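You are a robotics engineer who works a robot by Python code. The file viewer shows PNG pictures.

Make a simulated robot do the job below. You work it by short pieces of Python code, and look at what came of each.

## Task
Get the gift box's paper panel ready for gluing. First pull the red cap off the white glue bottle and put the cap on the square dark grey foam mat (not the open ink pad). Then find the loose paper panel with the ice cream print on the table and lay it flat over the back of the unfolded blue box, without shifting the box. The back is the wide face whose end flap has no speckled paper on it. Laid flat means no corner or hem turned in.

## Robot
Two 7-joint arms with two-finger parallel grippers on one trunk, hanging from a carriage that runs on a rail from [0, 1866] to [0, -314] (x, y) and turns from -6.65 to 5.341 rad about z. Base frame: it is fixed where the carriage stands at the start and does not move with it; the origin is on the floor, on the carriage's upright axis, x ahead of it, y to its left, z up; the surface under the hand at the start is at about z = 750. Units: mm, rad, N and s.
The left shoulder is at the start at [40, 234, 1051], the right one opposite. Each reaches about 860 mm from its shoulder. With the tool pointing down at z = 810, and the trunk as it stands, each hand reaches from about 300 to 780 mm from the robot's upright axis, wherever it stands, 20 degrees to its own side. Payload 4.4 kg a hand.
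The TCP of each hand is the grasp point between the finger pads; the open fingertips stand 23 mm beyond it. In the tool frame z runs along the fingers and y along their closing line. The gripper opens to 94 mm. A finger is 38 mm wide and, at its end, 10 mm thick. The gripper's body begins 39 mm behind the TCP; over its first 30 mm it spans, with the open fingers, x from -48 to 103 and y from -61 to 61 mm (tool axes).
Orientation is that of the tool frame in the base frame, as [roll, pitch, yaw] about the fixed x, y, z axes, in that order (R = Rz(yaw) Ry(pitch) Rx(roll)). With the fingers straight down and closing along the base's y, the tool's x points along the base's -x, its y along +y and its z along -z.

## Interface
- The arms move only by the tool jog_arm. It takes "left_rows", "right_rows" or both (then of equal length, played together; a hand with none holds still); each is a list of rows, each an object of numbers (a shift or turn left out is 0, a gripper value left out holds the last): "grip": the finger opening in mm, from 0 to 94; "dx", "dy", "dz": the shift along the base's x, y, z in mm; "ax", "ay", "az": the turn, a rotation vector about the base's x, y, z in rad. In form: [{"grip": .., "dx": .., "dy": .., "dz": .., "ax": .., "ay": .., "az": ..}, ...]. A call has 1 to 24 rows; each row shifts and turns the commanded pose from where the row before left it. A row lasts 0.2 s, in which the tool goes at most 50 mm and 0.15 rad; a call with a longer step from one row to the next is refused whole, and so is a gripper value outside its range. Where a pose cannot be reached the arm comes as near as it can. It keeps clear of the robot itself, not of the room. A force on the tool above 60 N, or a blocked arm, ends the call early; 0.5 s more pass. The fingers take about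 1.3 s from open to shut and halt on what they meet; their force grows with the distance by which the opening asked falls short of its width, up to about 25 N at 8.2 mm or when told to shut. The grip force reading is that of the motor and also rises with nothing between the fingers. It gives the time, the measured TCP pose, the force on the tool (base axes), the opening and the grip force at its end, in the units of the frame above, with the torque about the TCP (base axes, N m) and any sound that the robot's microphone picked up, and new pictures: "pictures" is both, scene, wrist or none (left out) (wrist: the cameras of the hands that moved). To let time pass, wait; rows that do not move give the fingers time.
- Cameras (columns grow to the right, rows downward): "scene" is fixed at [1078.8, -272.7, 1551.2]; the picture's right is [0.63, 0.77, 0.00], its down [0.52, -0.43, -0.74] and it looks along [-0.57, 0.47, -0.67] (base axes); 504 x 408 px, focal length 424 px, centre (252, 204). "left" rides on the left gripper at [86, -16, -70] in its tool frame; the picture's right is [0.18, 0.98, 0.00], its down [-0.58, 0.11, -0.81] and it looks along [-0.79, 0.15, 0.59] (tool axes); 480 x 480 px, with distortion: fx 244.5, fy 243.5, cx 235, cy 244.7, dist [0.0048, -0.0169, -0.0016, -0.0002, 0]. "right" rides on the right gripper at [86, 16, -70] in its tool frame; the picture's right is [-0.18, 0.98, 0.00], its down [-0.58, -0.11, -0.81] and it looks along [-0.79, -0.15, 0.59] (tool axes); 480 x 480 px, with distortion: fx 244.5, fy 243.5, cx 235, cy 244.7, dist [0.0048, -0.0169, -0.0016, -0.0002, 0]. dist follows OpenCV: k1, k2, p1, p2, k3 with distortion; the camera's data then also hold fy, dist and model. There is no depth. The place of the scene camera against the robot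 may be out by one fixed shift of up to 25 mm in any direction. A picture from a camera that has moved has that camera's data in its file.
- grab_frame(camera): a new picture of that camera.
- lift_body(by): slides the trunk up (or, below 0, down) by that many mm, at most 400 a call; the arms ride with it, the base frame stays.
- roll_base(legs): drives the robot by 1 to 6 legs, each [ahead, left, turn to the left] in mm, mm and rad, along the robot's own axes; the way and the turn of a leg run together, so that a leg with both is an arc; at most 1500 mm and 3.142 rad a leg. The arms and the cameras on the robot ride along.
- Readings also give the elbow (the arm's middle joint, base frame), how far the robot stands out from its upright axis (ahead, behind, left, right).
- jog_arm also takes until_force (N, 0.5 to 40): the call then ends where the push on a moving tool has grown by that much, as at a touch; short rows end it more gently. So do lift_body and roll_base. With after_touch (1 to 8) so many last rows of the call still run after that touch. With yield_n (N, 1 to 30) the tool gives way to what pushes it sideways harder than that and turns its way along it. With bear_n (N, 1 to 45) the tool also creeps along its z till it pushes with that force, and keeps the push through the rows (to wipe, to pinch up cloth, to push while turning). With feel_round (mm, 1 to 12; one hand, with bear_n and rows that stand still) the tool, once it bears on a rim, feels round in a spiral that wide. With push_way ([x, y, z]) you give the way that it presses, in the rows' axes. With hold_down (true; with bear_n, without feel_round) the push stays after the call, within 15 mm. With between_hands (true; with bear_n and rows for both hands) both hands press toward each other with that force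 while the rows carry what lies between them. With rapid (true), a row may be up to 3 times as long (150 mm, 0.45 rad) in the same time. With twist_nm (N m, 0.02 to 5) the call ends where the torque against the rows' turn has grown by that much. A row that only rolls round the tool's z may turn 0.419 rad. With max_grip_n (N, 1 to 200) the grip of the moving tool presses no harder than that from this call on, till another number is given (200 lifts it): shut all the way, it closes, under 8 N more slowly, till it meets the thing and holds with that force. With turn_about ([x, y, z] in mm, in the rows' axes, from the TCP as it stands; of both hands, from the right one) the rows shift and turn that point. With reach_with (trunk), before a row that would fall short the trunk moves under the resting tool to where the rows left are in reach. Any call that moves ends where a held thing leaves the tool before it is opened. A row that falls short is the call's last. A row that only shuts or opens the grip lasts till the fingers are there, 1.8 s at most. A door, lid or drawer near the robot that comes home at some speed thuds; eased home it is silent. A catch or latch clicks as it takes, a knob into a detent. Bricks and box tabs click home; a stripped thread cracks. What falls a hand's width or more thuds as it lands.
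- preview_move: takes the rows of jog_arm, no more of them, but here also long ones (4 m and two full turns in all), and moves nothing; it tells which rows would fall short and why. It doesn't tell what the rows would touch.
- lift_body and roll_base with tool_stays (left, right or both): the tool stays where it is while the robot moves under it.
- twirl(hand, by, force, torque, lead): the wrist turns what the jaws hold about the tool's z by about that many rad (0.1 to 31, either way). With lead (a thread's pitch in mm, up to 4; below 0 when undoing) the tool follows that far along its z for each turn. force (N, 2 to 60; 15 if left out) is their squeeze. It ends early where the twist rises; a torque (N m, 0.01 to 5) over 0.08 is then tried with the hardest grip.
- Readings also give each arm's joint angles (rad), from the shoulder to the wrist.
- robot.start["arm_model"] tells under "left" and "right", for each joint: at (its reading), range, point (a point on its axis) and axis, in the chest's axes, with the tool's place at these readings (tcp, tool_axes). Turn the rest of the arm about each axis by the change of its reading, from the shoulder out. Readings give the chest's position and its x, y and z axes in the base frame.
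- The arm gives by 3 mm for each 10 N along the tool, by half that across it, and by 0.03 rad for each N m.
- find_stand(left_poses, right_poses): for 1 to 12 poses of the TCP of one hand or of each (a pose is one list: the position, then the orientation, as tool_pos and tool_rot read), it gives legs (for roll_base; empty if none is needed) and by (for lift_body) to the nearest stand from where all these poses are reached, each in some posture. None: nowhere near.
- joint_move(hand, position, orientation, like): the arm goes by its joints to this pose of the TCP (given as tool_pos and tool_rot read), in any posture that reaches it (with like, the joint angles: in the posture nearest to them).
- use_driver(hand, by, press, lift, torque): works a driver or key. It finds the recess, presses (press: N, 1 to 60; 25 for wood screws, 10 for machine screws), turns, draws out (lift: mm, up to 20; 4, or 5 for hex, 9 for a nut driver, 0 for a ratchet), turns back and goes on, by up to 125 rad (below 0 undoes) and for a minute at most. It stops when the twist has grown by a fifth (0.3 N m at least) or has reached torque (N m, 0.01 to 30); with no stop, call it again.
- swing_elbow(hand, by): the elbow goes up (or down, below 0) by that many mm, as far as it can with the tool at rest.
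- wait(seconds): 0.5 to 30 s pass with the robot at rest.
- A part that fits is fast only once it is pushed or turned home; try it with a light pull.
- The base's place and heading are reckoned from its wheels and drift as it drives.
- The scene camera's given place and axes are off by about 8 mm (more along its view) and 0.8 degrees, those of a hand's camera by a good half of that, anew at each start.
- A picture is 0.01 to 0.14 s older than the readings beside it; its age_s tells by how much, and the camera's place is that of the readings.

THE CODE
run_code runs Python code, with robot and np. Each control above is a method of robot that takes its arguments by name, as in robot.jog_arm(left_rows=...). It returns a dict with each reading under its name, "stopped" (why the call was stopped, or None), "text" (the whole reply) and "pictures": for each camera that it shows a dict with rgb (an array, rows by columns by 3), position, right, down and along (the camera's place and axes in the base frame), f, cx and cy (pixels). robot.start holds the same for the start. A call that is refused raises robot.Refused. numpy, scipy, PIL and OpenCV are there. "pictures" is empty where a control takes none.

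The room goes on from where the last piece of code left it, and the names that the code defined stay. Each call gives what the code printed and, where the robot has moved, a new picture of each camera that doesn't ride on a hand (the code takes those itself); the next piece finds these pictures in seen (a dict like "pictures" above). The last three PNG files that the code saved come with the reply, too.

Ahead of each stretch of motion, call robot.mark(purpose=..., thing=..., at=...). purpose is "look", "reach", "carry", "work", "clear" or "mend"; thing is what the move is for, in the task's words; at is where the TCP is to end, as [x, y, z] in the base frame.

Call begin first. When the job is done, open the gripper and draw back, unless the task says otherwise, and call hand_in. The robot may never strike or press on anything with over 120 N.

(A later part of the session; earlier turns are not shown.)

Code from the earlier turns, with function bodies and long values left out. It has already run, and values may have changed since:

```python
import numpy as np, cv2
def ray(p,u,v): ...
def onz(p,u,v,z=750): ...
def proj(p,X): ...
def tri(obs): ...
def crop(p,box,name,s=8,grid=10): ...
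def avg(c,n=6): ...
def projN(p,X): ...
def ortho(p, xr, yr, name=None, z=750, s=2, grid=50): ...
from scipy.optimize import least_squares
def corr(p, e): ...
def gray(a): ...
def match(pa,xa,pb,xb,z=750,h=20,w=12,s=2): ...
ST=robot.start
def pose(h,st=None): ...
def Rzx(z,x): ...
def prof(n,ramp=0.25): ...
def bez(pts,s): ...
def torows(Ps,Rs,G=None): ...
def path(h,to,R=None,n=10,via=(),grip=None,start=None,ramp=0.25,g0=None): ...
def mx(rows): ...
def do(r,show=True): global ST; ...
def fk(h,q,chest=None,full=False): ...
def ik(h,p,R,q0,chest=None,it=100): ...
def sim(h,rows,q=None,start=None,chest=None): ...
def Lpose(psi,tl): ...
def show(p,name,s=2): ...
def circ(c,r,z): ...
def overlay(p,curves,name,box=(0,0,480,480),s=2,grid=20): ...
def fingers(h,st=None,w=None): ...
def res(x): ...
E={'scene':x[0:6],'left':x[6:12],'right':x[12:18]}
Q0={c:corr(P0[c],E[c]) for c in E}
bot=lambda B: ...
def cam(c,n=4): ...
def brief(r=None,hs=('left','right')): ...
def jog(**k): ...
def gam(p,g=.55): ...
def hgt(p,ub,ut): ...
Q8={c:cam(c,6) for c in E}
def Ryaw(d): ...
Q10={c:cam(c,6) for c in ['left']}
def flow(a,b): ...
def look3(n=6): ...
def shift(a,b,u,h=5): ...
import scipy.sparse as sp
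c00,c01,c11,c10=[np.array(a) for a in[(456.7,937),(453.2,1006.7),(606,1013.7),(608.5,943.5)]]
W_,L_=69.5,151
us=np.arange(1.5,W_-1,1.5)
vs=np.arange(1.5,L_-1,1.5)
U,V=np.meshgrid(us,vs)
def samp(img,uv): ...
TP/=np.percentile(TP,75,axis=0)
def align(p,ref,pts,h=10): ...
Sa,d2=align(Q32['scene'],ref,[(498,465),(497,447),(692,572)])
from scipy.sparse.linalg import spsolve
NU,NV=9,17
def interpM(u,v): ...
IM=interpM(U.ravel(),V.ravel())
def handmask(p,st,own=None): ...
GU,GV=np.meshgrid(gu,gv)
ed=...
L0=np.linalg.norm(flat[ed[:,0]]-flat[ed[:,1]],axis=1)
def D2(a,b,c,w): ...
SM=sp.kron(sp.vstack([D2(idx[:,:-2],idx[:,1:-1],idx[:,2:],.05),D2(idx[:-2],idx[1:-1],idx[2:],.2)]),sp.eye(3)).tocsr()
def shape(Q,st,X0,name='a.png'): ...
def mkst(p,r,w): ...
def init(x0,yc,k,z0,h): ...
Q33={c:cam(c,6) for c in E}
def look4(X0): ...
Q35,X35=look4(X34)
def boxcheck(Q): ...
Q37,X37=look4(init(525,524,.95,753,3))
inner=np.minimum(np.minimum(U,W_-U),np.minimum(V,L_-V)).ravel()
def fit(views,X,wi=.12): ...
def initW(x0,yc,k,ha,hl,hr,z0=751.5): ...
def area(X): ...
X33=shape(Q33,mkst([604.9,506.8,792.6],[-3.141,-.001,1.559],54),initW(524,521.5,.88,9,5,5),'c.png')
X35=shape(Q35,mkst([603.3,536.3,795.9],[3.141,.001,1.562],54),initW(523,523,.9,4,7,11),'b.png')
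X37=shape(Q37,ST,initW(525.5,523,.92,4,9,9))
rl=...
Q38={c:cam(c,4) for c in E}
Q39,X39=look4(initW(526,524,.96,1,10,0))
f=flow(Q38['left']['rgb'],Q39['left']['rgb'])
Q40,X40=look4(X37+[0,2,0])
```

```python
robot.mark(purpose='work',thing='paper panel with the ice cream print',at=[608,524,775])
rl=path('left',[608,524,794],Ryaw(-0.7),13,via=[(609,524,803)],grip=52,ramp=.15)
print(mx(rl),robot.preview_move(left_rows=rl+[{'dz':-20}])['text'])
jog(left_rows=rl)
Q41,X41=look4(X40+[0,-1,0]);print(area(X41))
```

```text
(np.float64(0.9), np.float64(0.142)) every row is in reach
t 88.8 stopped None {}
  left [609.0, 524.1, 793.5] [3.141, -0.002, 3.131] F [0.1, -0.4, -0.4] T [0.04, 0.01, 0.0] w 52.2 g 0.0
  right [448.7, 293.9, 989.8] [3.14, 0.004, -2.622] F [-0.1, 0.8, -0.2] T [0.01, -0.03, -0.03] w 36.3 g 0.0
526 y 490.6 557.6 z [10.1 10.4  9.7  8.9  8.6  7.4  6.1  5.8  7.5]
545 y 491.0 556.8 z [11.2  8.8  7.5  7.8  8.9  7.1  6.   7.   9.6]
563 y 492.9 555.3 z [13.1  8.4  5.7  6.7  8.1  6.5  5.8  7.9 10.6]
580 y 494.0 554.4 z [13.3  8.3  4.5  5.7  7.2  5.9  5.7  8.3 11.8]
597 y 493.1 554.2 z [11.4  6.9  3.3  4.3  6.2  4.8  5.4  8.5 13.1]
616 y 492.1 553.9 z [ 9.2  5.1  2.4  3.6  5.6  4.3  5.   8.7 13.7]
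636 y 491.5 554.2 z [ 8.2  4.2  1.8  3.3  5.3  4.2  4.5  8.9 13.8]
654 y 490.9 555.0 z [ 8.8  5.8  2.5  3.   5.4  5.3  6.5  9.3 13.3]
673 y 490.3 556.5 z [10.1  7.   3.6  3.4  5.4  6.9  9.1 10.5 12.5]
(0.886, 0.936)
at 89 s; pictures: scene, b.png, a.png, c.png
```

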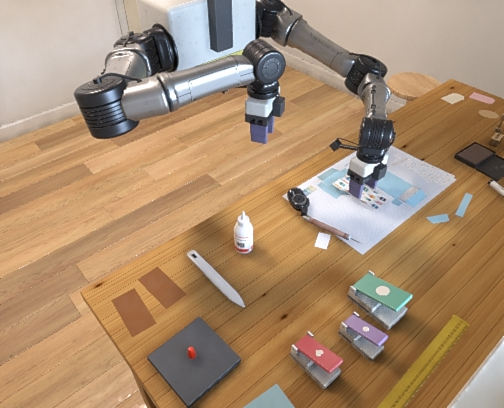

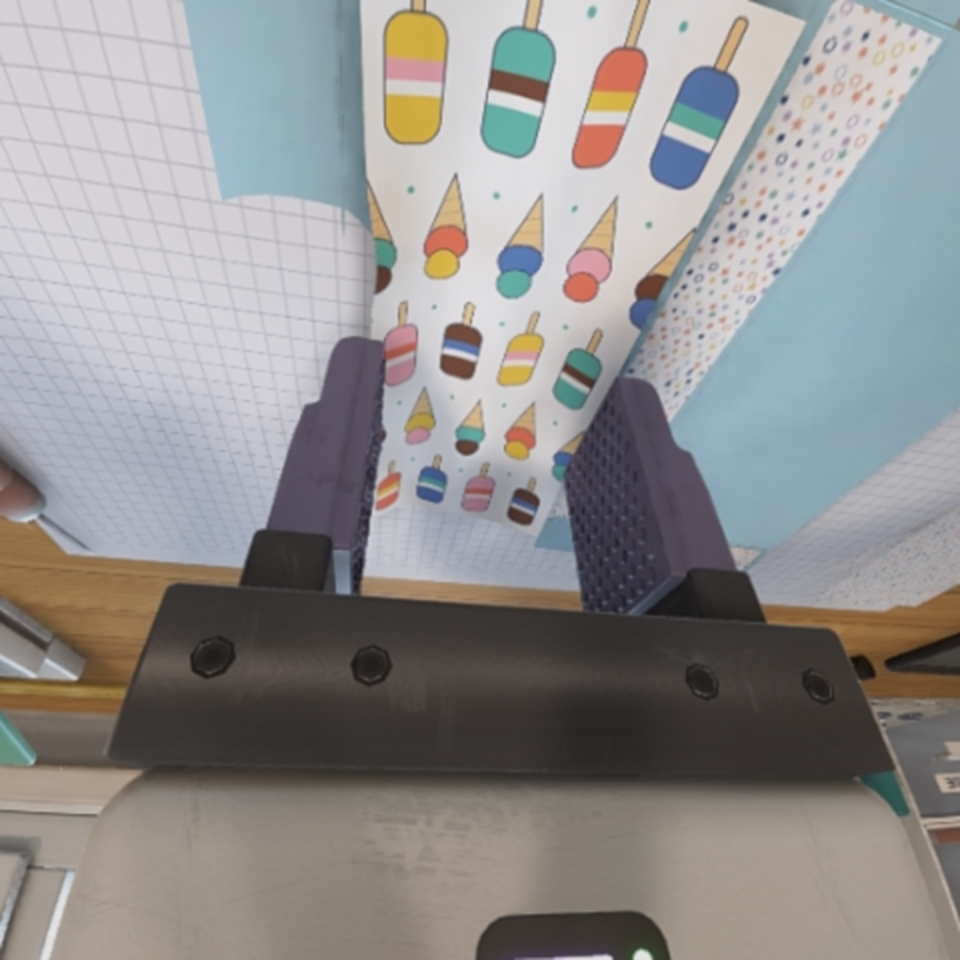

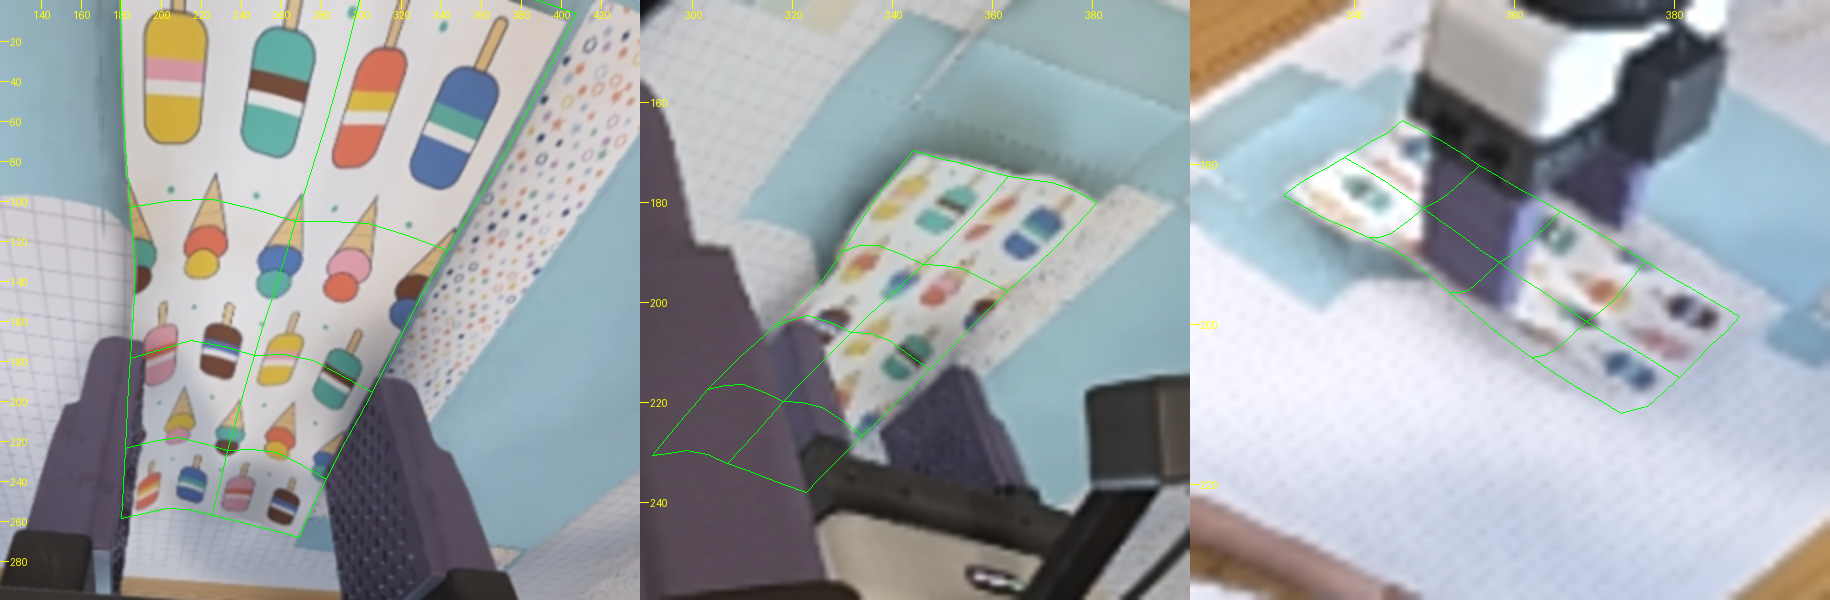

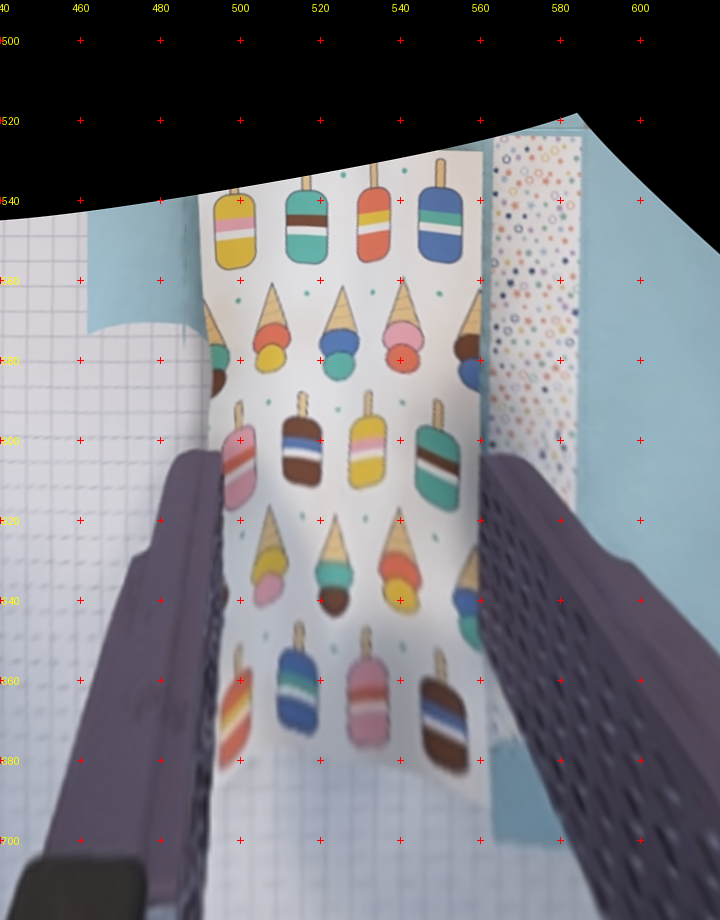

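```python
jog(left_rows=[{'dz':-3,'dy':-.4},{'dz':-4,'dy':-.4},{'dz':-3.5},{'dz':-3},{'dz':-2.5},{'dz':-2},{'dz':-1.5},{'dz':-1},{'dz':-.7}],until_force=4)
Q42,X42=look4(initW(527,523.3,.92,7,1,1));print(area(X42))
```

```text
t 91.2 stopped stopped in row 9 (left hand): the force on the tool changed by as much as was asked; the commanded pose now lies on the row's line, as far along as the tool got {'stopped in row 9 (left hand)': "the force on the tool changed by as much as was asked; the commanded pose now lies on the row's line, as far along as the tool got"}
  left [608.9, 524.2, 774.8] [3.141, -0.002, 3.129] F [0.0, -0.6, 1.2] T [0.01, -0.01, 0.03] w 52.2 g 0.0
  right [448.6, 293.9, 989.7] [3.14, 0.004, -2.622] F [0.0, 0.2, -0.4] T [0.01, 0.02, -0.02] w 36.3 g 0.1
526 y 489.9 558.3 z [2.2 4.7 6.3 7.3 7.8 6.9 5.4 5.9 8.7]
545 y 490.5 557.9 z [2.7 3.6 4.6 7.1 9.  6.9 4.7 5.1 7.2]
563 y 492.3 556.8 z [3.8 2.6 3.1 6.5 9.1 6.9 4.3 4.  4.4]
581 y 493.1 555.9 z [3.4 1.4 1.9 5.7 8.6 6.3 3.6 2.4 1.7]
598 y 492.5 555.6 z [1.7 0.6 1.1 4.3 7.7 4.8 2.8 1.2 0.2]
617 y 492.0 556.1 z [0.7 0.3 0.8 4.  7.3 4.6 1.8 0.7 0.3]
636 y 491.6 557.1 z [1.3 0.7 0.9 4.  6.8 4.2 1.1 0.9 1.3]
654 y 491.3 558.0 z [3.5 2.6 2.1 3.5 6.3 4.4 2.3 1.5 2.1]
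673 y 490.7 559.1 z [6.4 5.  3.6 3.9 5.5 4.7 3.6 2.4 2.3]
(0.91, 0.952)
at 91 s; pictures: scene, b.png, a.png, c.png
```

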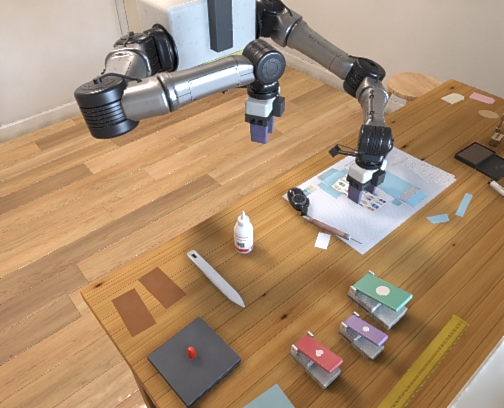

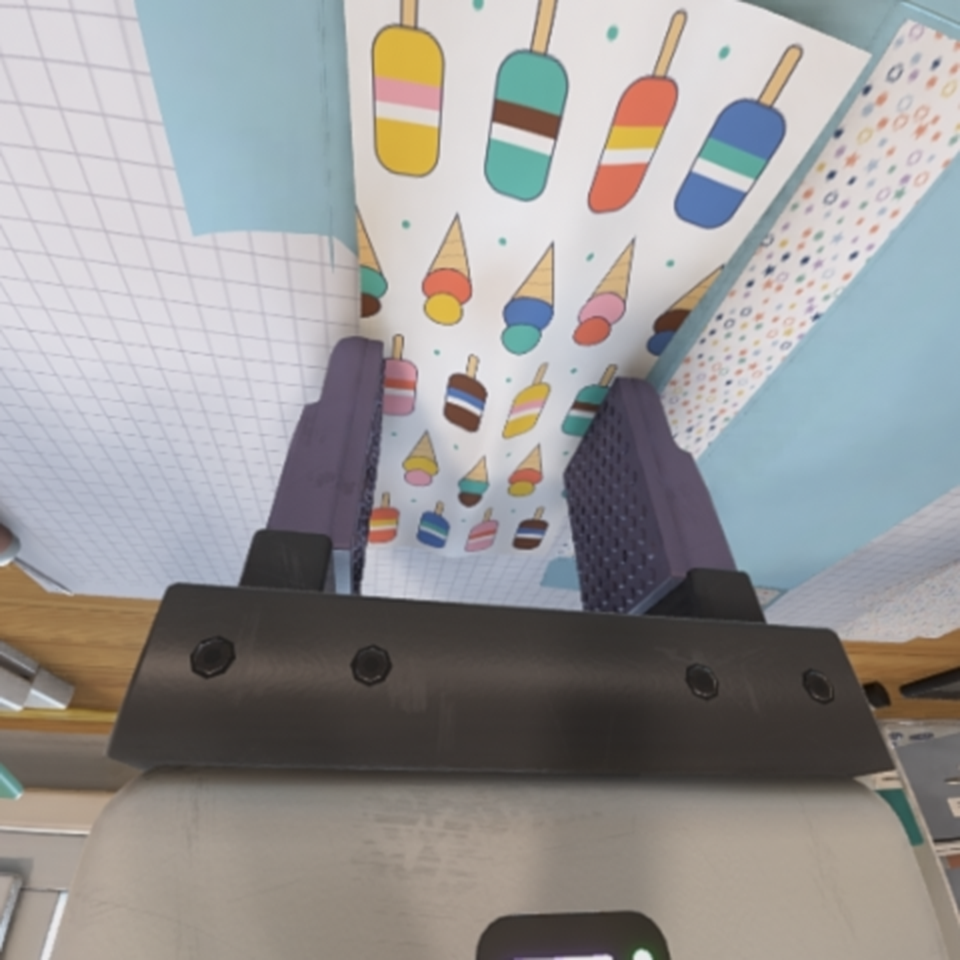

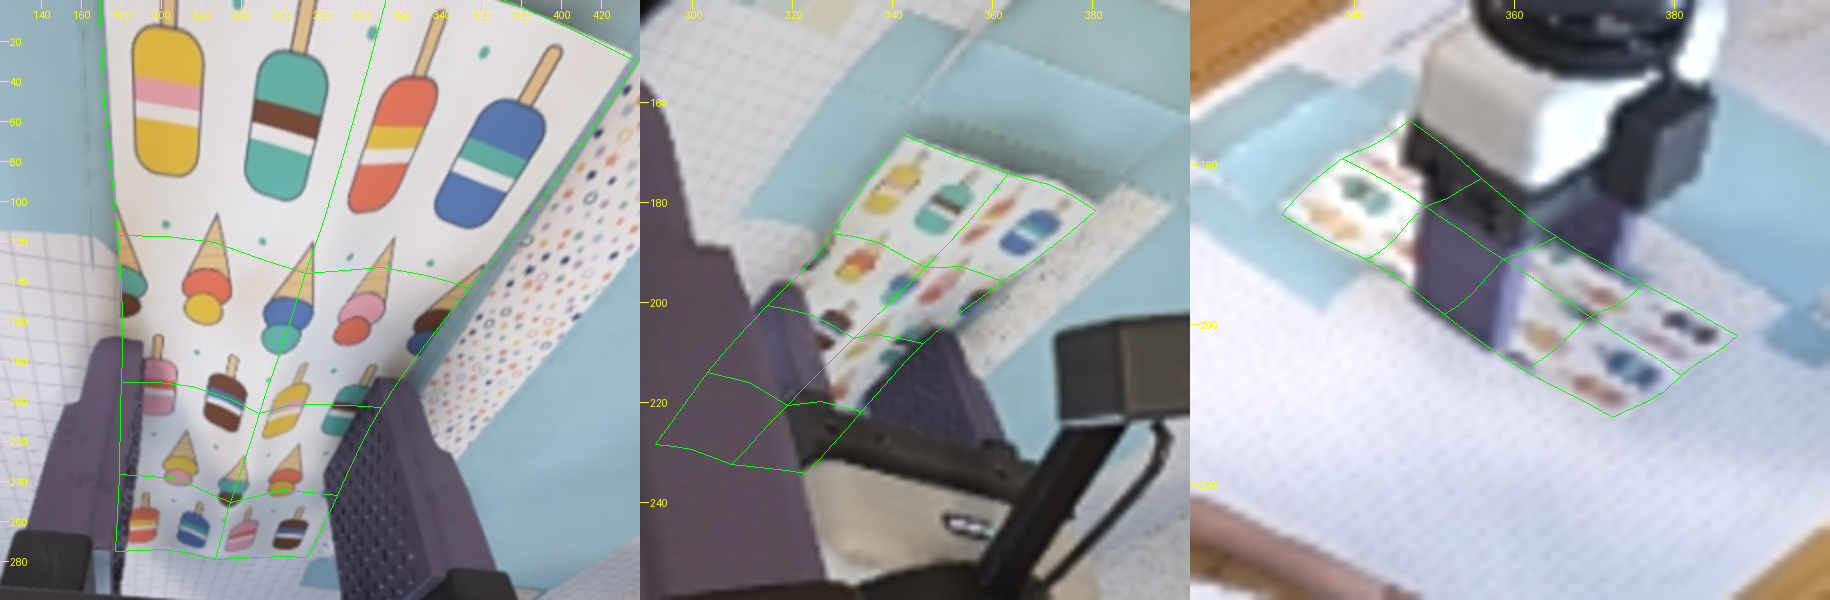

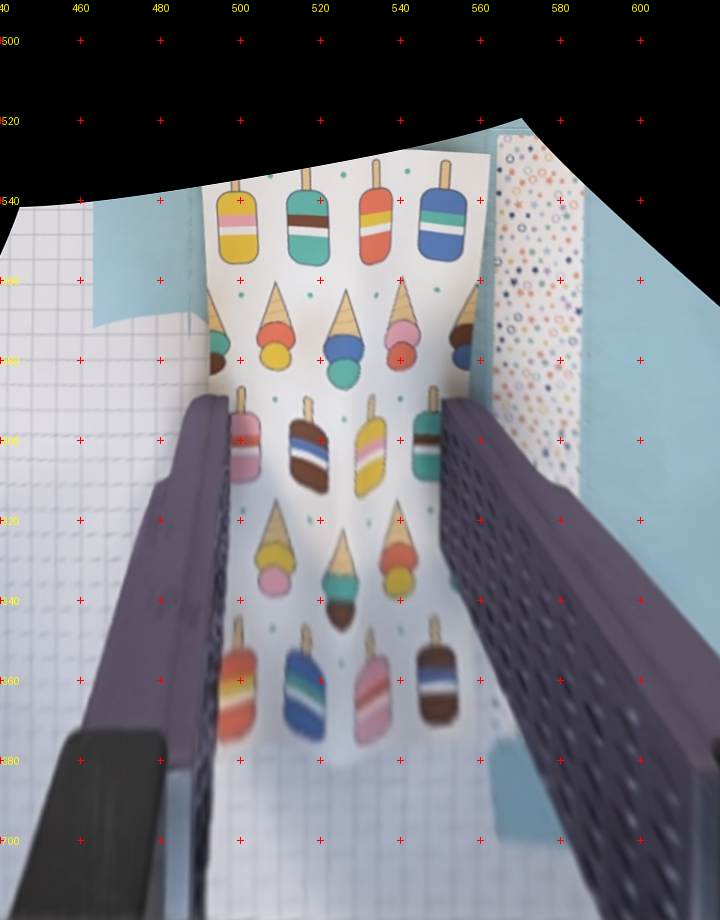

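```python
jog(left_rows=[{'dz':-.7},{'grip':48.7}])
Q43,X43=look4(X42);print(area(X43))
```

```text
t 92.0 stopped None {}
  left [608.9, 523.9, 774.6] [-3.141, -0.002, 3.129] F [-0.2, 0.0, 4.3] T [-0.04, 0.01, 0.02] w 48.4 g 1.0
  right [448.7, 293.8, 989.8] [3.14, 0.004, -2.622] F [-0.2, -0.5, 0.8] T [0.05, 0.01, -0.01] w 36.3 g 0.1
527 y 489.8 557.0 z [2.2 5.9 8.5 9.5 9.5 7.6 5.4 5.9 9.2]
545 y 490.6 556.7 z [ 2.6  4.5  6.2  8.9 10.7  7.8  4.6  4.8  7.1]
563 y 492.7 555.6 z [ 3.6  2.9  3.8  7.8 10.7  7.7  4.2  3.6  4. ]
581 y 493.7 554.7 z [ 3.1  1.3  2.2  6.6 10.2  7.2  3.6  2.1  1.4]
598 y 493.1 554.5 z [ 1.1  0.4  1.2  5.1  9.2  5.6  2.7  1.  -0. ]
617 y 492.6 555.0 z [-0.  -0.   1.   4.9  8.9  5.4  1.8  0.6  0.1]
636 y 492.2 556.0 z [0.7 0.5 1.1 5.1 8.6 5.4 1.4 0.8 1. ]
654 y 491.8 557.0 z [3.2 2.5 2.3 4.8 8.2 5.9 2.6 1.2 1.6]
674 y 491.1 558.1 z [6.2 4.8 3.7 5.  7.  5.9 4.  2.2 1.5]
(0.887, 0.934)
at 92 s; pictures: scene, b.png, a.png, c.png
```

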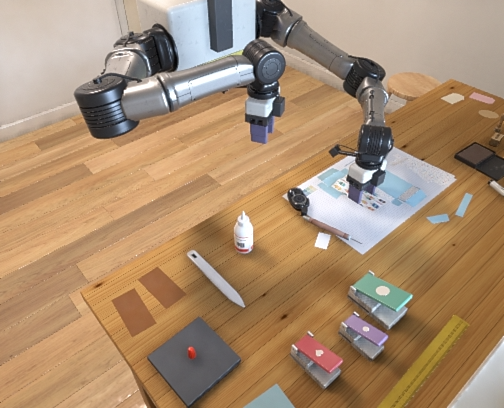

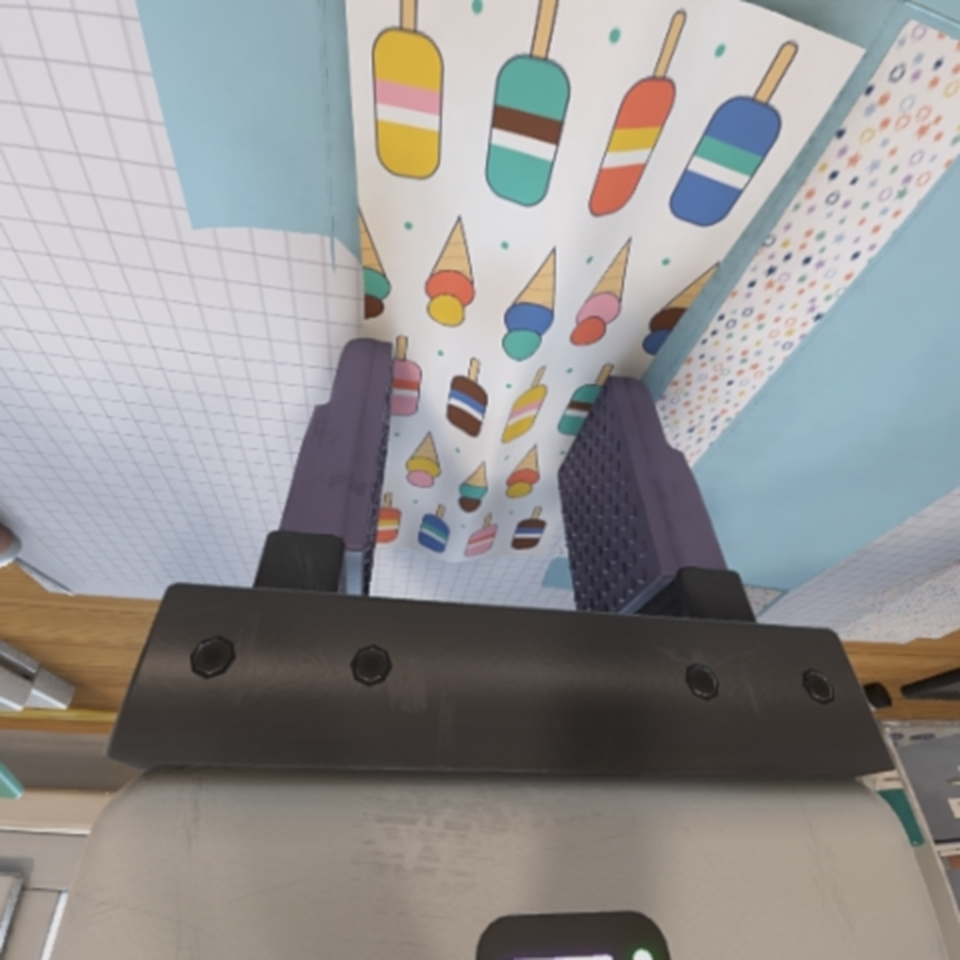

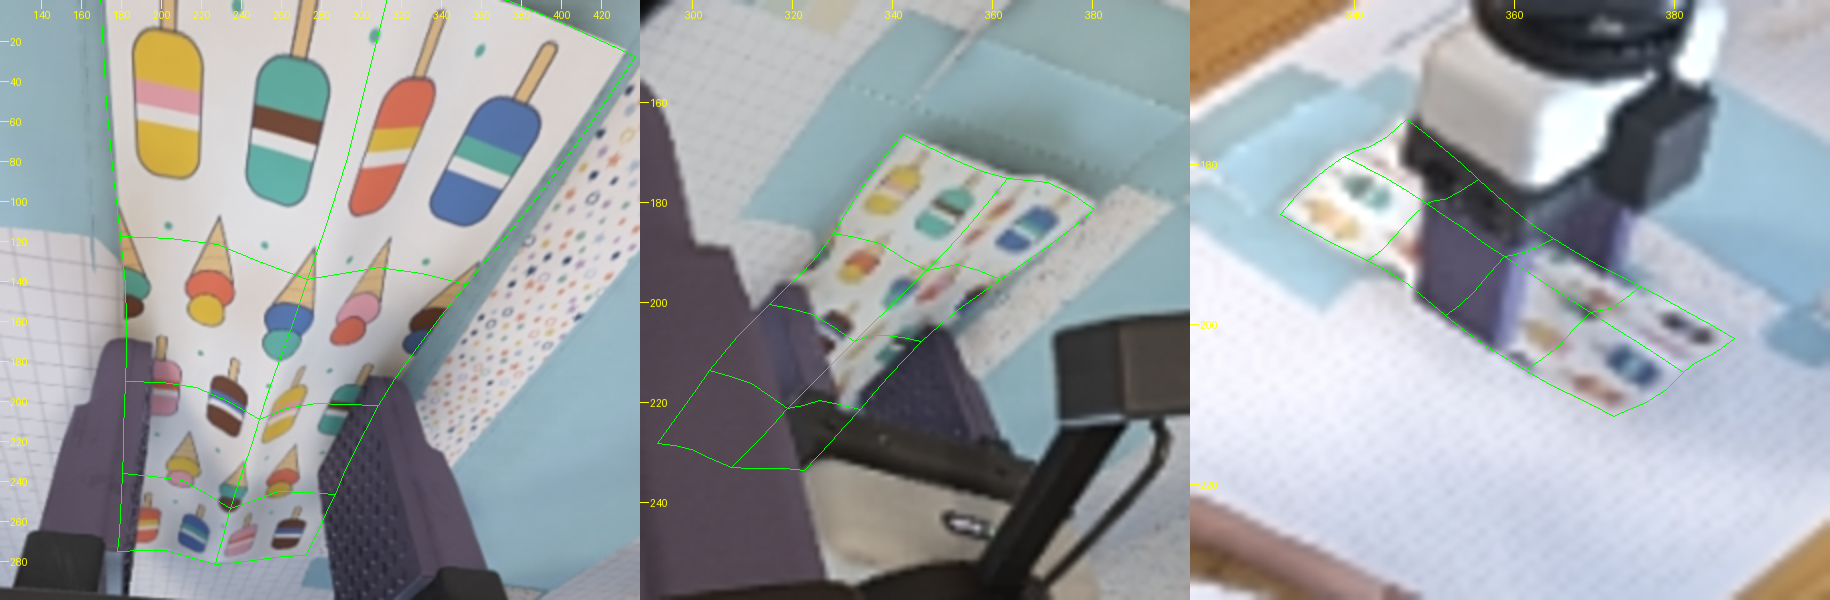

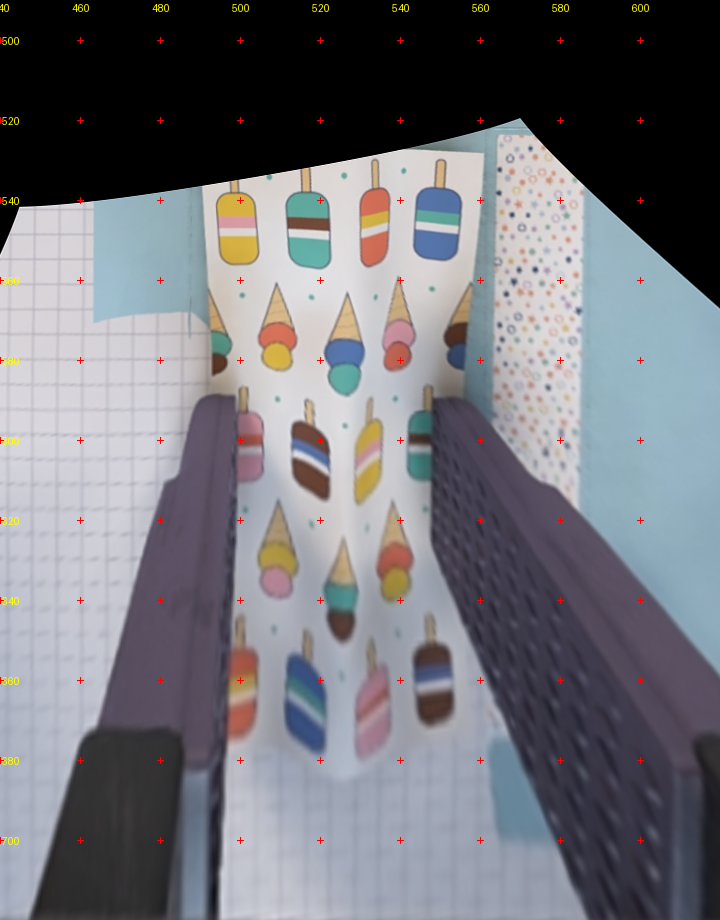

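```python
robot.mark(purpose='clear',thing='paper panel with the ice cream print',at=[570,524,835])
jog(left_rows=[{'dz':3},{'dz':5},{'dz':8},{'dz':11,'dx':-2},{'dz':12,'dx':-8,'grip':94},{'dz':11,'dx':-12},{'dz':8,'dx':-11},{'dz':3,'dx':-5}])
Q44,X44=look4((X43+X41)/2);print(area(X44));boxcheck(Q44)
```

```text
t 94.2 stopped None {}
  left [569.2, 524.0, 835.0] [3.141, 0.0, 3.129] F [0.9, 0.3, -0.1] T [0.01, 0.02, 0.03] w 94.0 g 0.1
  right [448.6, 293.9, 989.7] [3.14, 0.004, -2.622] F [0.4, -0.2, -0.3] T [-0.02, 0.02, 0.01] w 36.3 g 0.1
525 y 487.0 553.4 z [11.8 11.5 11.1 10.9 10.5  9.2  8.   8.5 10.8]
545 y 487.9 553.8 z [12.2  9.8  8.4  9.3 10.2  8.3  6.6  7.6 11. ]
563 y 490.4 553.6 z [13.6  9.2  6.1  7.7  8.9  7.2  5.6  7.6 10.6]
581 y 491.7 553.1 z [14.   8.9  4.8  6.1  7.4  5.8  5.3  8.6 11.8]
599 y 491.6 552.9 z [12.9  7.8  4.1  3.7  6.2  4.5  5.4  9.  13.3]
618 y 492.1 552.7 z [11.7  6.1  3.1  3.6  6.2  4.8  5.1  9.  13.7]
636 y 492.5 553.3 z [11.2  5.4  2.6  4.2  6.5  5.5  5.   9.3 14. ]
655 y 492.1 554.5 z [11.4  6.8  3.1  4.   6.7  6.6  7.5  9.9 13.9]
674 y 491.3 556.3 z [11.6  7.6  4.5  4.6  6.7  8.1 10.2 11.3 13.5]
(0.883, 0.927)
{'flapA': [-0.11, 0.02], 'side': [-0.05, 0.1], 'frontfar2': [-0.05, -0.24], 'dust': [0.04, 0.01], 'sheet1': [-0.02, -0.01], 'sheet2': [-0.01, -0.0]}
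at 94 s; pictures: scene, b.png, a.png, c.png
```

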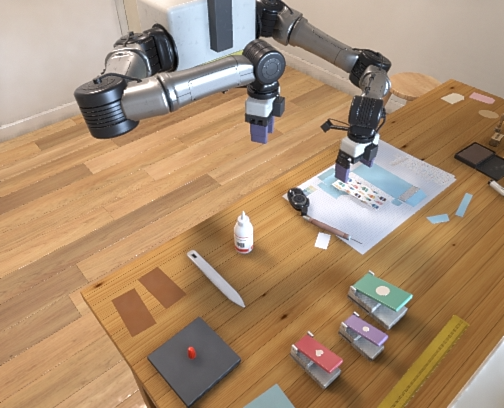

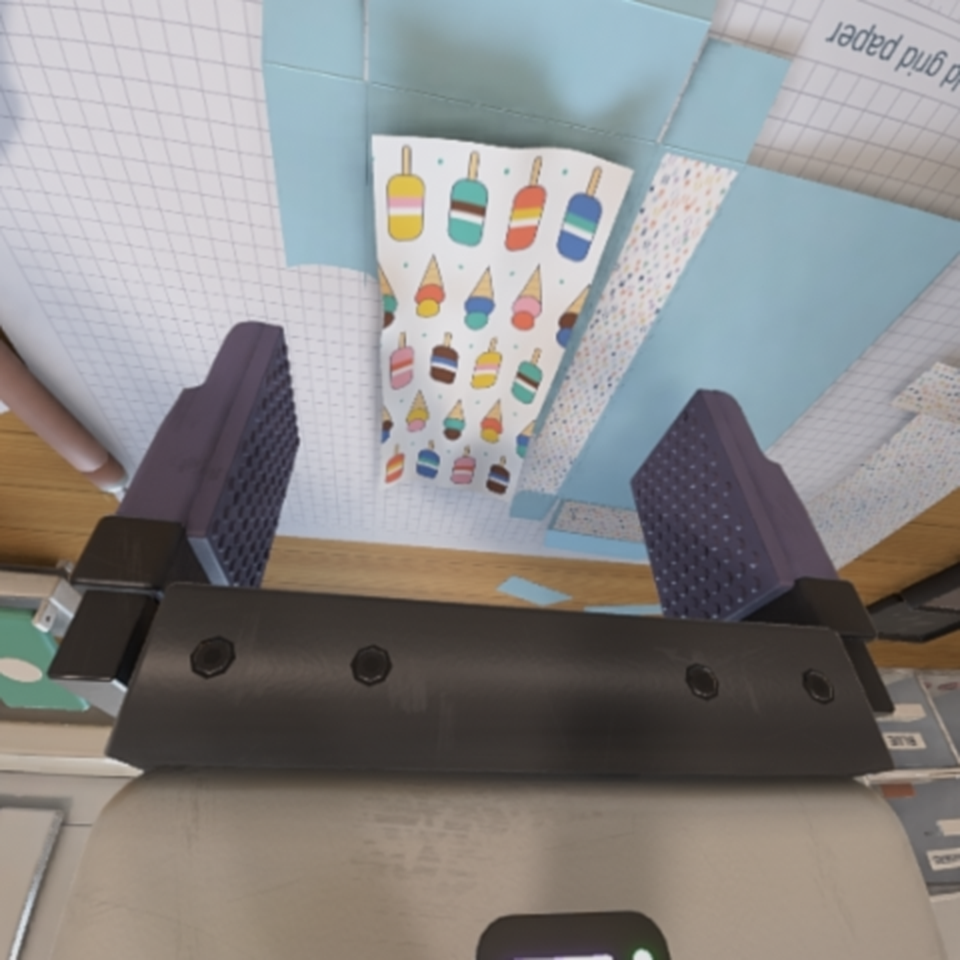

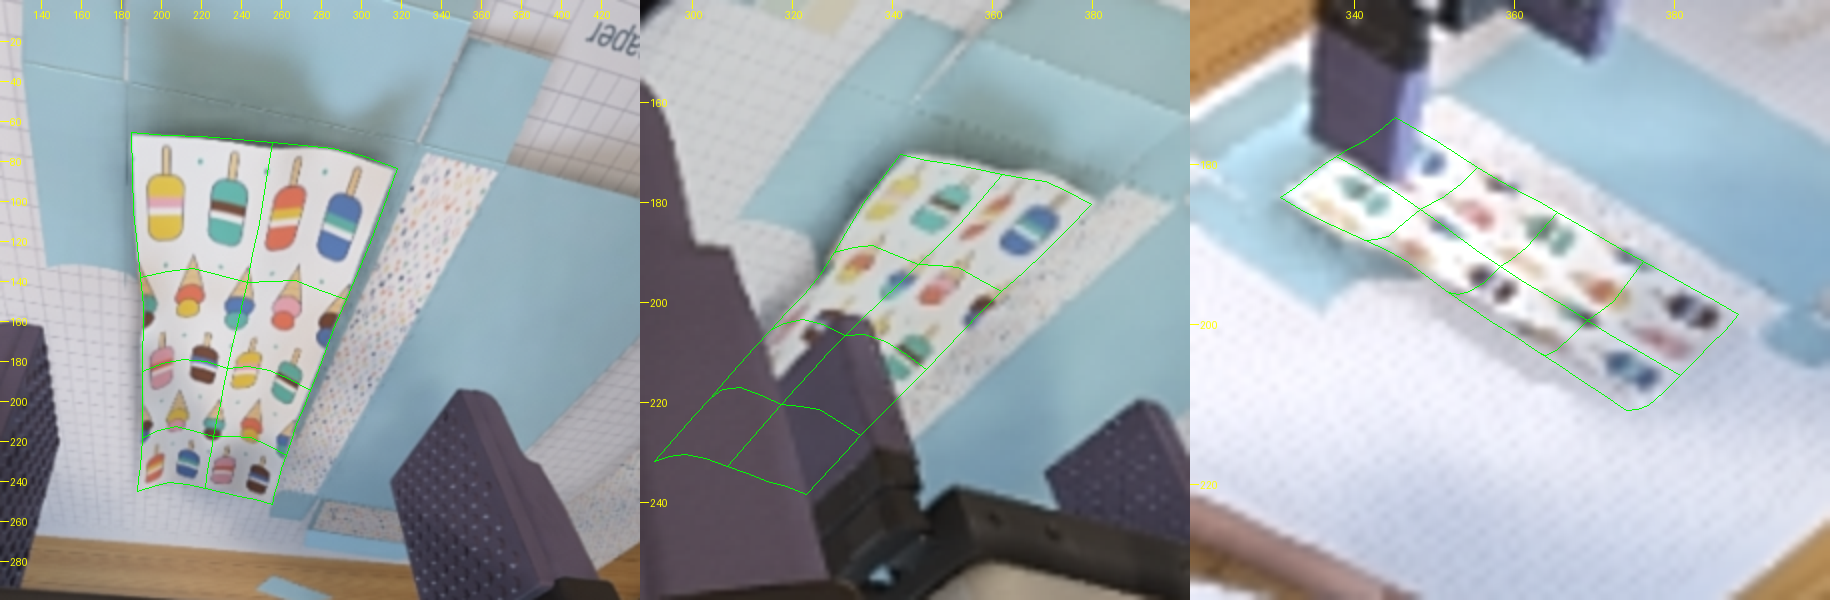

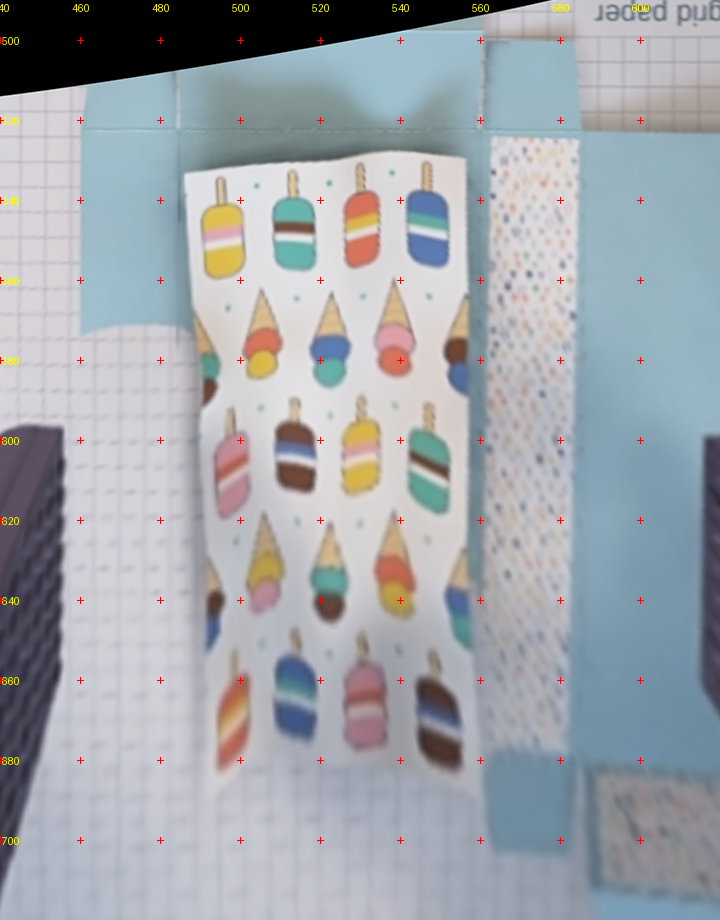

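```python
a_=(GU/W_).ravel()[:,None];b_=(GV/L_).ravel()[:,None]
Xf=np.c_[(1-a_)*(1-b_)*c00+a_*(1-b_)*c01+a_*b_*c11+(1-a_)*b_*c10,np.full(NU*NV,751.)]
v1=(Q10['left'],handmask(Q10['left'],mkst([530.8,972.6,780.6],[-3.134,-.002,-3.097],44.9),'left'),1.6,1)
Xf=fit([v1],Xf+[-1,1,0]);G=Xf.reshape(NV,NU,3);print('flat',area(Xf),np.linalg.norm(G[::4,0]-G[::4,-1],axis=1).round(1),(G[::4,::2,2]-750).round(1))
# the same resting state seen from two sides by the left camera
def realign(p,refp):
    q,d=align(p,refp,[(560,574),(590,574),(540,574)],h=9);return q
s40=mkst([611.1,523.4,802.4],[-3.141,0,1.563],38.8);s41=mkst([609,524.1,793.5],[3.141,-.002,3.131],52.2)
A=realign(Q40['left'],Q41['left'])
Xs=fit([(A,handmask(Q40['left'],s40,'left'),1.6,1),(Q41['left'],handmask(Q41['left'],s41,'left'),1.6,1)],X41,wi=.04)
G=Xs.reshape(NV,NU,3)
for i in range(0,NV,2):print(int(G[i,4,0]),'w',(G[i,-1,1]-G[i,0,1]).round(1),'arc',np.linalg.norm(np.diff(G[i],axis=0),axis=1).sum().round(1),(G[i,:,2]-750).round(1))
print(area(Xs),np.linalg.norm(np.diff(G[:,4],axis=0),axis=1).sum())
crop(Q44['left'],(160,40,350,270),'a.png',4)
crop(Q44['scene'],(315,160,405,225),'b.png',11)
```

```text
flat (1.002, 1.006) [69.3 69.5 69.2 69.3 69.5] [[1.  0.6 0.1 0.3 0.2]
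 [0.9 0.5 0.4 0.5 0.4]
 [0.5 0.4 0.4 0.3 0.5]
 [0.4 0.3 0.3 0.4 0.8]
 [0.2 0.2 0.2 0.4 1. ]]
527 w 66.6 arc 68.6 [9.8 8.8 7.9 7.7 7.3 5.  3.2 5.4 9.5]
546 w 65.0 arc 68.4 [9.3 6.8 4.9 5.4 6.5 3.7 1.3 4.9 8.9]
565 w 63.3 arc 67.2 [9.1 5.2 2.9 3.8 5.  2.4 0.7 3.8 8.1]
582 w 61.5 arc 66.5 [9.4 4.7 1.5 2.3 3.7 1.4 0.8 4.2 9. ]
600 w 61.4 arc 67.4 [ 9.7  5.1  0.9  1.2  3.   1.   1.1  5.7 10.9]
619 w 60.7 arc 67.0 [ 9.6  5.   1.1  1.3  3.3  1.3  1.7  6.4 11.8]
637 w 61.2 arc 66.7 [ 9.6  5.2  1.4  1.5  3.6  2.1  2.8  6.9 11.9]
656 w 63.1 arc 66.9 [10.   6.3  2.6  2.1  3.8  3.6  4.6  7.9 11.6]
674 w 65.1 arc 67.6 [10.5  7.1  3.9  3.3  4.4  5.5  7.   9.6 11.7]
(0.878, 0.924) 147.3406876769443
at 94 s; pictures: a.png, b.png
```

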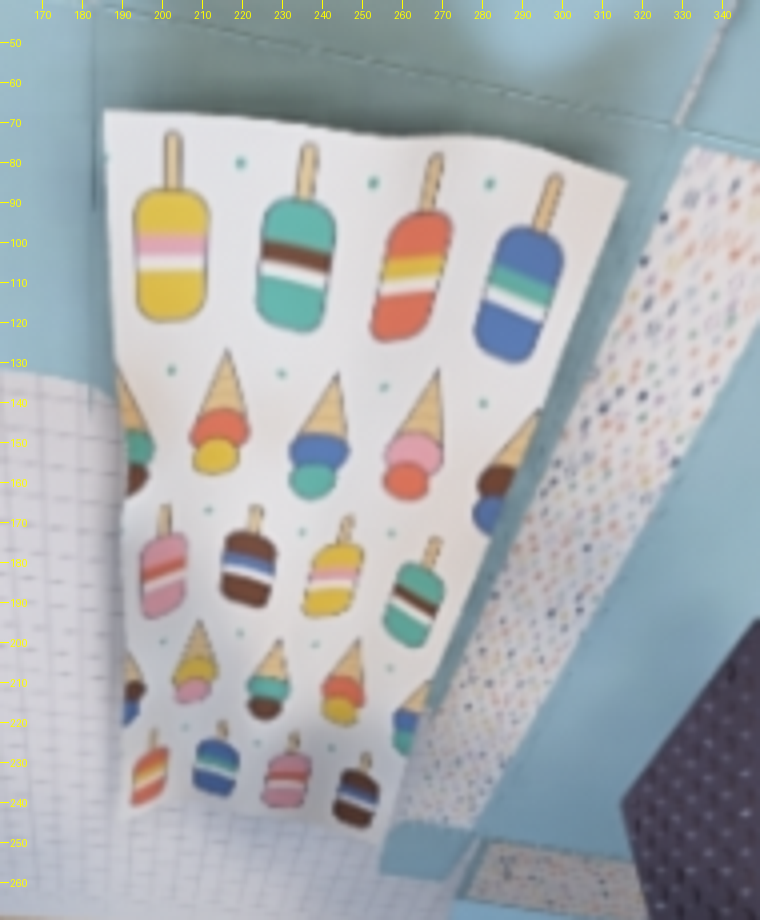

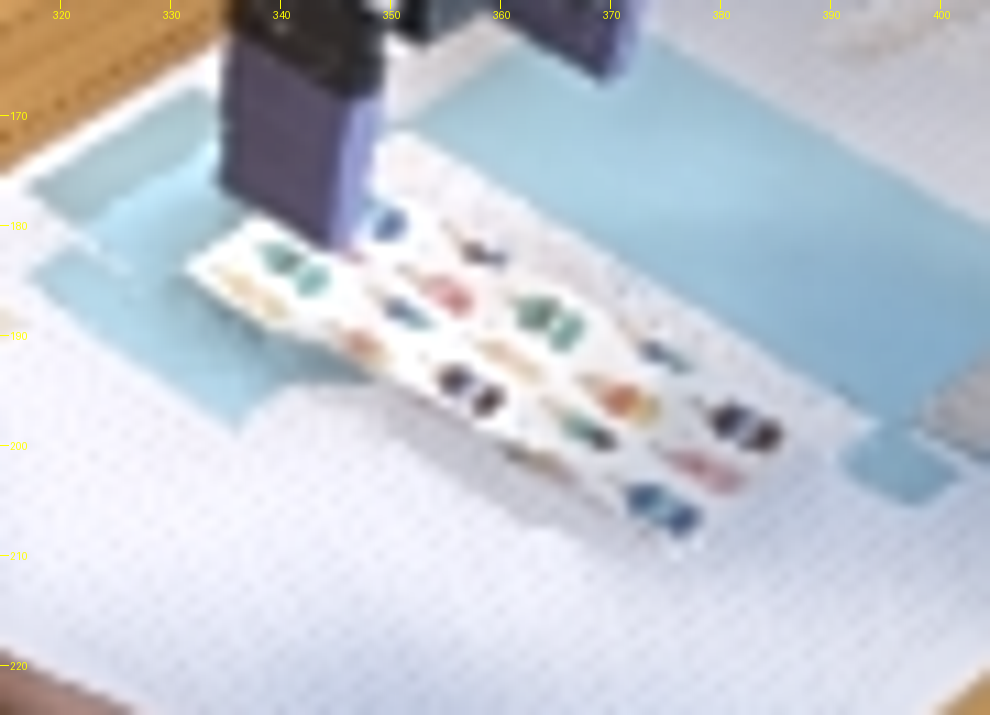

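```python
Sn=cam('scene',12)
def scalefit(p,X,m=None,sgT=1.2):
    Y0=IM@X;c=Y0.mean(0);I=cv2.GaussianBlur(p['rgb'].astype(float),(0,0),.3)
    T=cv2.GaussianBlur(TP.reshape(len(vs),len(us),3),(0,0),sgT).reshape(-1,3);ok=inner>4
    if m is not None:
        uv=projN(p,Y0).round().astype(int).clip(0,min(m.shape)-1);ok&=m[uv[:,1],uv[:,0]]==0
    def r(x):
        Y=Y0.copy();d=Y0-c;Y[:,0]+=x[0]+d[:,0]*x[2]/100+d[:,1]*x[4]/100;Y[:,1]+=x[1]+d[:,1]*x[3]/100+d[:,0]*x[5]/100
        s=samp(I,projN(p,Y[ok]));A=np.c_[T[ok],np.ones(ok.sum()),d[ok,:2]];return (s-A@np.linalg.lstsq(A,s,rcond=None)[0]).ravel()
    o=least_squares(r,np.zeros(6)+.01,diff_step=None);return o.x.round(2),round(o.fun.std(),1)
Xflat=np.c_[(1-a_)*(1-b_)*c00+a_*(1-b_)*c01+a_*b_*c11+(1-a_)*b_*c10,np.full(NU*NV,750.5)]
print('start, scene',scalefit(Q0['scene'],Xflat),'(template 152.4 x 70)')
Sa=dict(Sn);Sa['position']=Sa['position']-np.r_[d2,0]
print('now, scene',scalefit(Sa,Xs+[0,-1,0],handmask(Sa,ST)),'(model 147.3 long)')
for nm,p in dict(Q8=Q8['left'],Q40=Q40['left'],Q41=Q41['left'],Q44=Q44['left'],scene0=Q0['scene']).items():
    r_=[match(Q8['left'],X,p,X,z=750.5,h=7,w=8,s=4) for X in[(526,574),(682,578)]]
    print(nm,[(np.round(a[3],1),round(a[2],2)) for a in r_])
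```

```text
start, scene (array([ 2.06, -0.83, -0.27, -0.34, -0.85,  0.05]), np.float64(7.4)) (template 152.4 x 70)
now, scene (array([-1.93,  3.5 ,  1.47,  0.61, -3.02,  1.67]), np.float64(17.9)) (model 147.3 long)
Q8 [(array([526., 574.]), 1.0), (array([682., 578.]), 1.0)]
Q40 [(array([526.5, 574.8]), 0.87), (array([679.2, 579.8]), 0.74)]
Q41 [(array([524.5, 572. ]), 0.84), (array([677.8, 570. ]), 0.27)]
Q44 [(array([525.8, 571.8]), 0.93), (array([680.2, 576.8]), 0.79)]
scene0 [(array([524.5, 576.5]), 0.93), (array([680.5, 580.5]), 0.82)]
at 94 s; pictures: none, as the robot has not moved
```

```python
robot.mark(purpose='mend',thing='paper panel with the ice cream print',at=[606,523,775])
jog(left_rows=path('left',[606,523.2,789],None,7,via=[(606,523.2,815)],grip=52))
jog(left_rows=[{'dz':-d} for d in(3.5,3.5,3,2.5,2,1.2,.8)],until_force=6)
print(ST['left_tool_pos'])
```

```text
t 96.1 stopped None {}
  left [607.2, 522.7, 787.8] [-3.14, -0.004, 3.129] F [0.2, -0.2, 0.6] T [-0.01, 0.02, 0.0] w 51.7 g 0.0
  right [448.7, 293.9, 989.8] [3.14, 0.004, -2.622] F [0.7, 0.6, -1.1] T [0.01, 0.01, -0.01] w 36.3 g 0.0
t 98.5 stopped stopped in row 7 (left hand): the force on the tool changed by as much as was asked; the commanded pose now lies on the row's line, as far along as the tool got {'stopped in row 7 (left hand)': "the force on the tool changed by as much as was asked; the commanded pose now lies on the row's line, as far along as the tool got"}
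  left [607.2, 523.0, 774.6] [-3.14, -0.004, 3.129] F [0.7, -0.1, 1.2] T [0.0, -0.04, 0.05] w 51.7 g 0.1
  right [448.7, 294.0, 989.8] [3.14, 0.004, -2.622] F [-0.1, -0.3, 0.6] T [-0.01, -0.01, 0.0] w 36.3 g 0.0
[607.2, 523.0, 774.6]
at 98 s; pictures: scene
```

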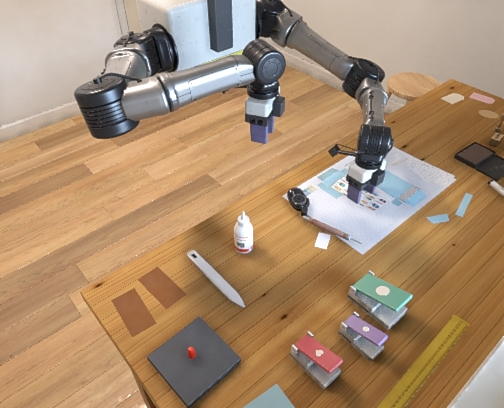

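```python
Q45,X45=look4(X42+[0,-1,0]);print(area(X45))
```

```text
526 y 487.5 554.5 z [ 2.3  4.9  6.7  7.8  9.   9.   8.4  9.1 11.3]
544 y 488.2 554.2 z [ 2.8  4.2  6.1  8.4 11.2  9.8  7.7  7.9  9.7]
562 y 489.8 553.2 z [ 4.1  4.   5.5  9.1 12.2 10.2  7.2  6.8  6.8]
579 y 490.7 552.2 z [ 4.8  3.9  5.   9.  12.   9.6  6.7  5.   3.6]
596 y 490.3 551.9 z [ 4.1  3.4  3.9  7.2 10.6  7.7  5.6  3.2  1.3]
616 y 490.5 553.0 z [3.9 2.9 3.  6.2 9.4 6.6 3.7 2.  1. ]
635 y 491.0 554.9 z [5.  3.2 2.6 5.7 8.3 5.9 2.2 1.9 2. ]
654 y 491.5 556.9 z [7.2 4.7 4.1 5.2 7.7 5.8 3.4 2.2 3.1]
673 y 491.6 558.8 z [9.7 6.8 5.7 5.5 7.  6.3 4.9 3.  3.3]
(0.897, 0.942)
at 98 s; pictures: b.png, a.png, c.png
```

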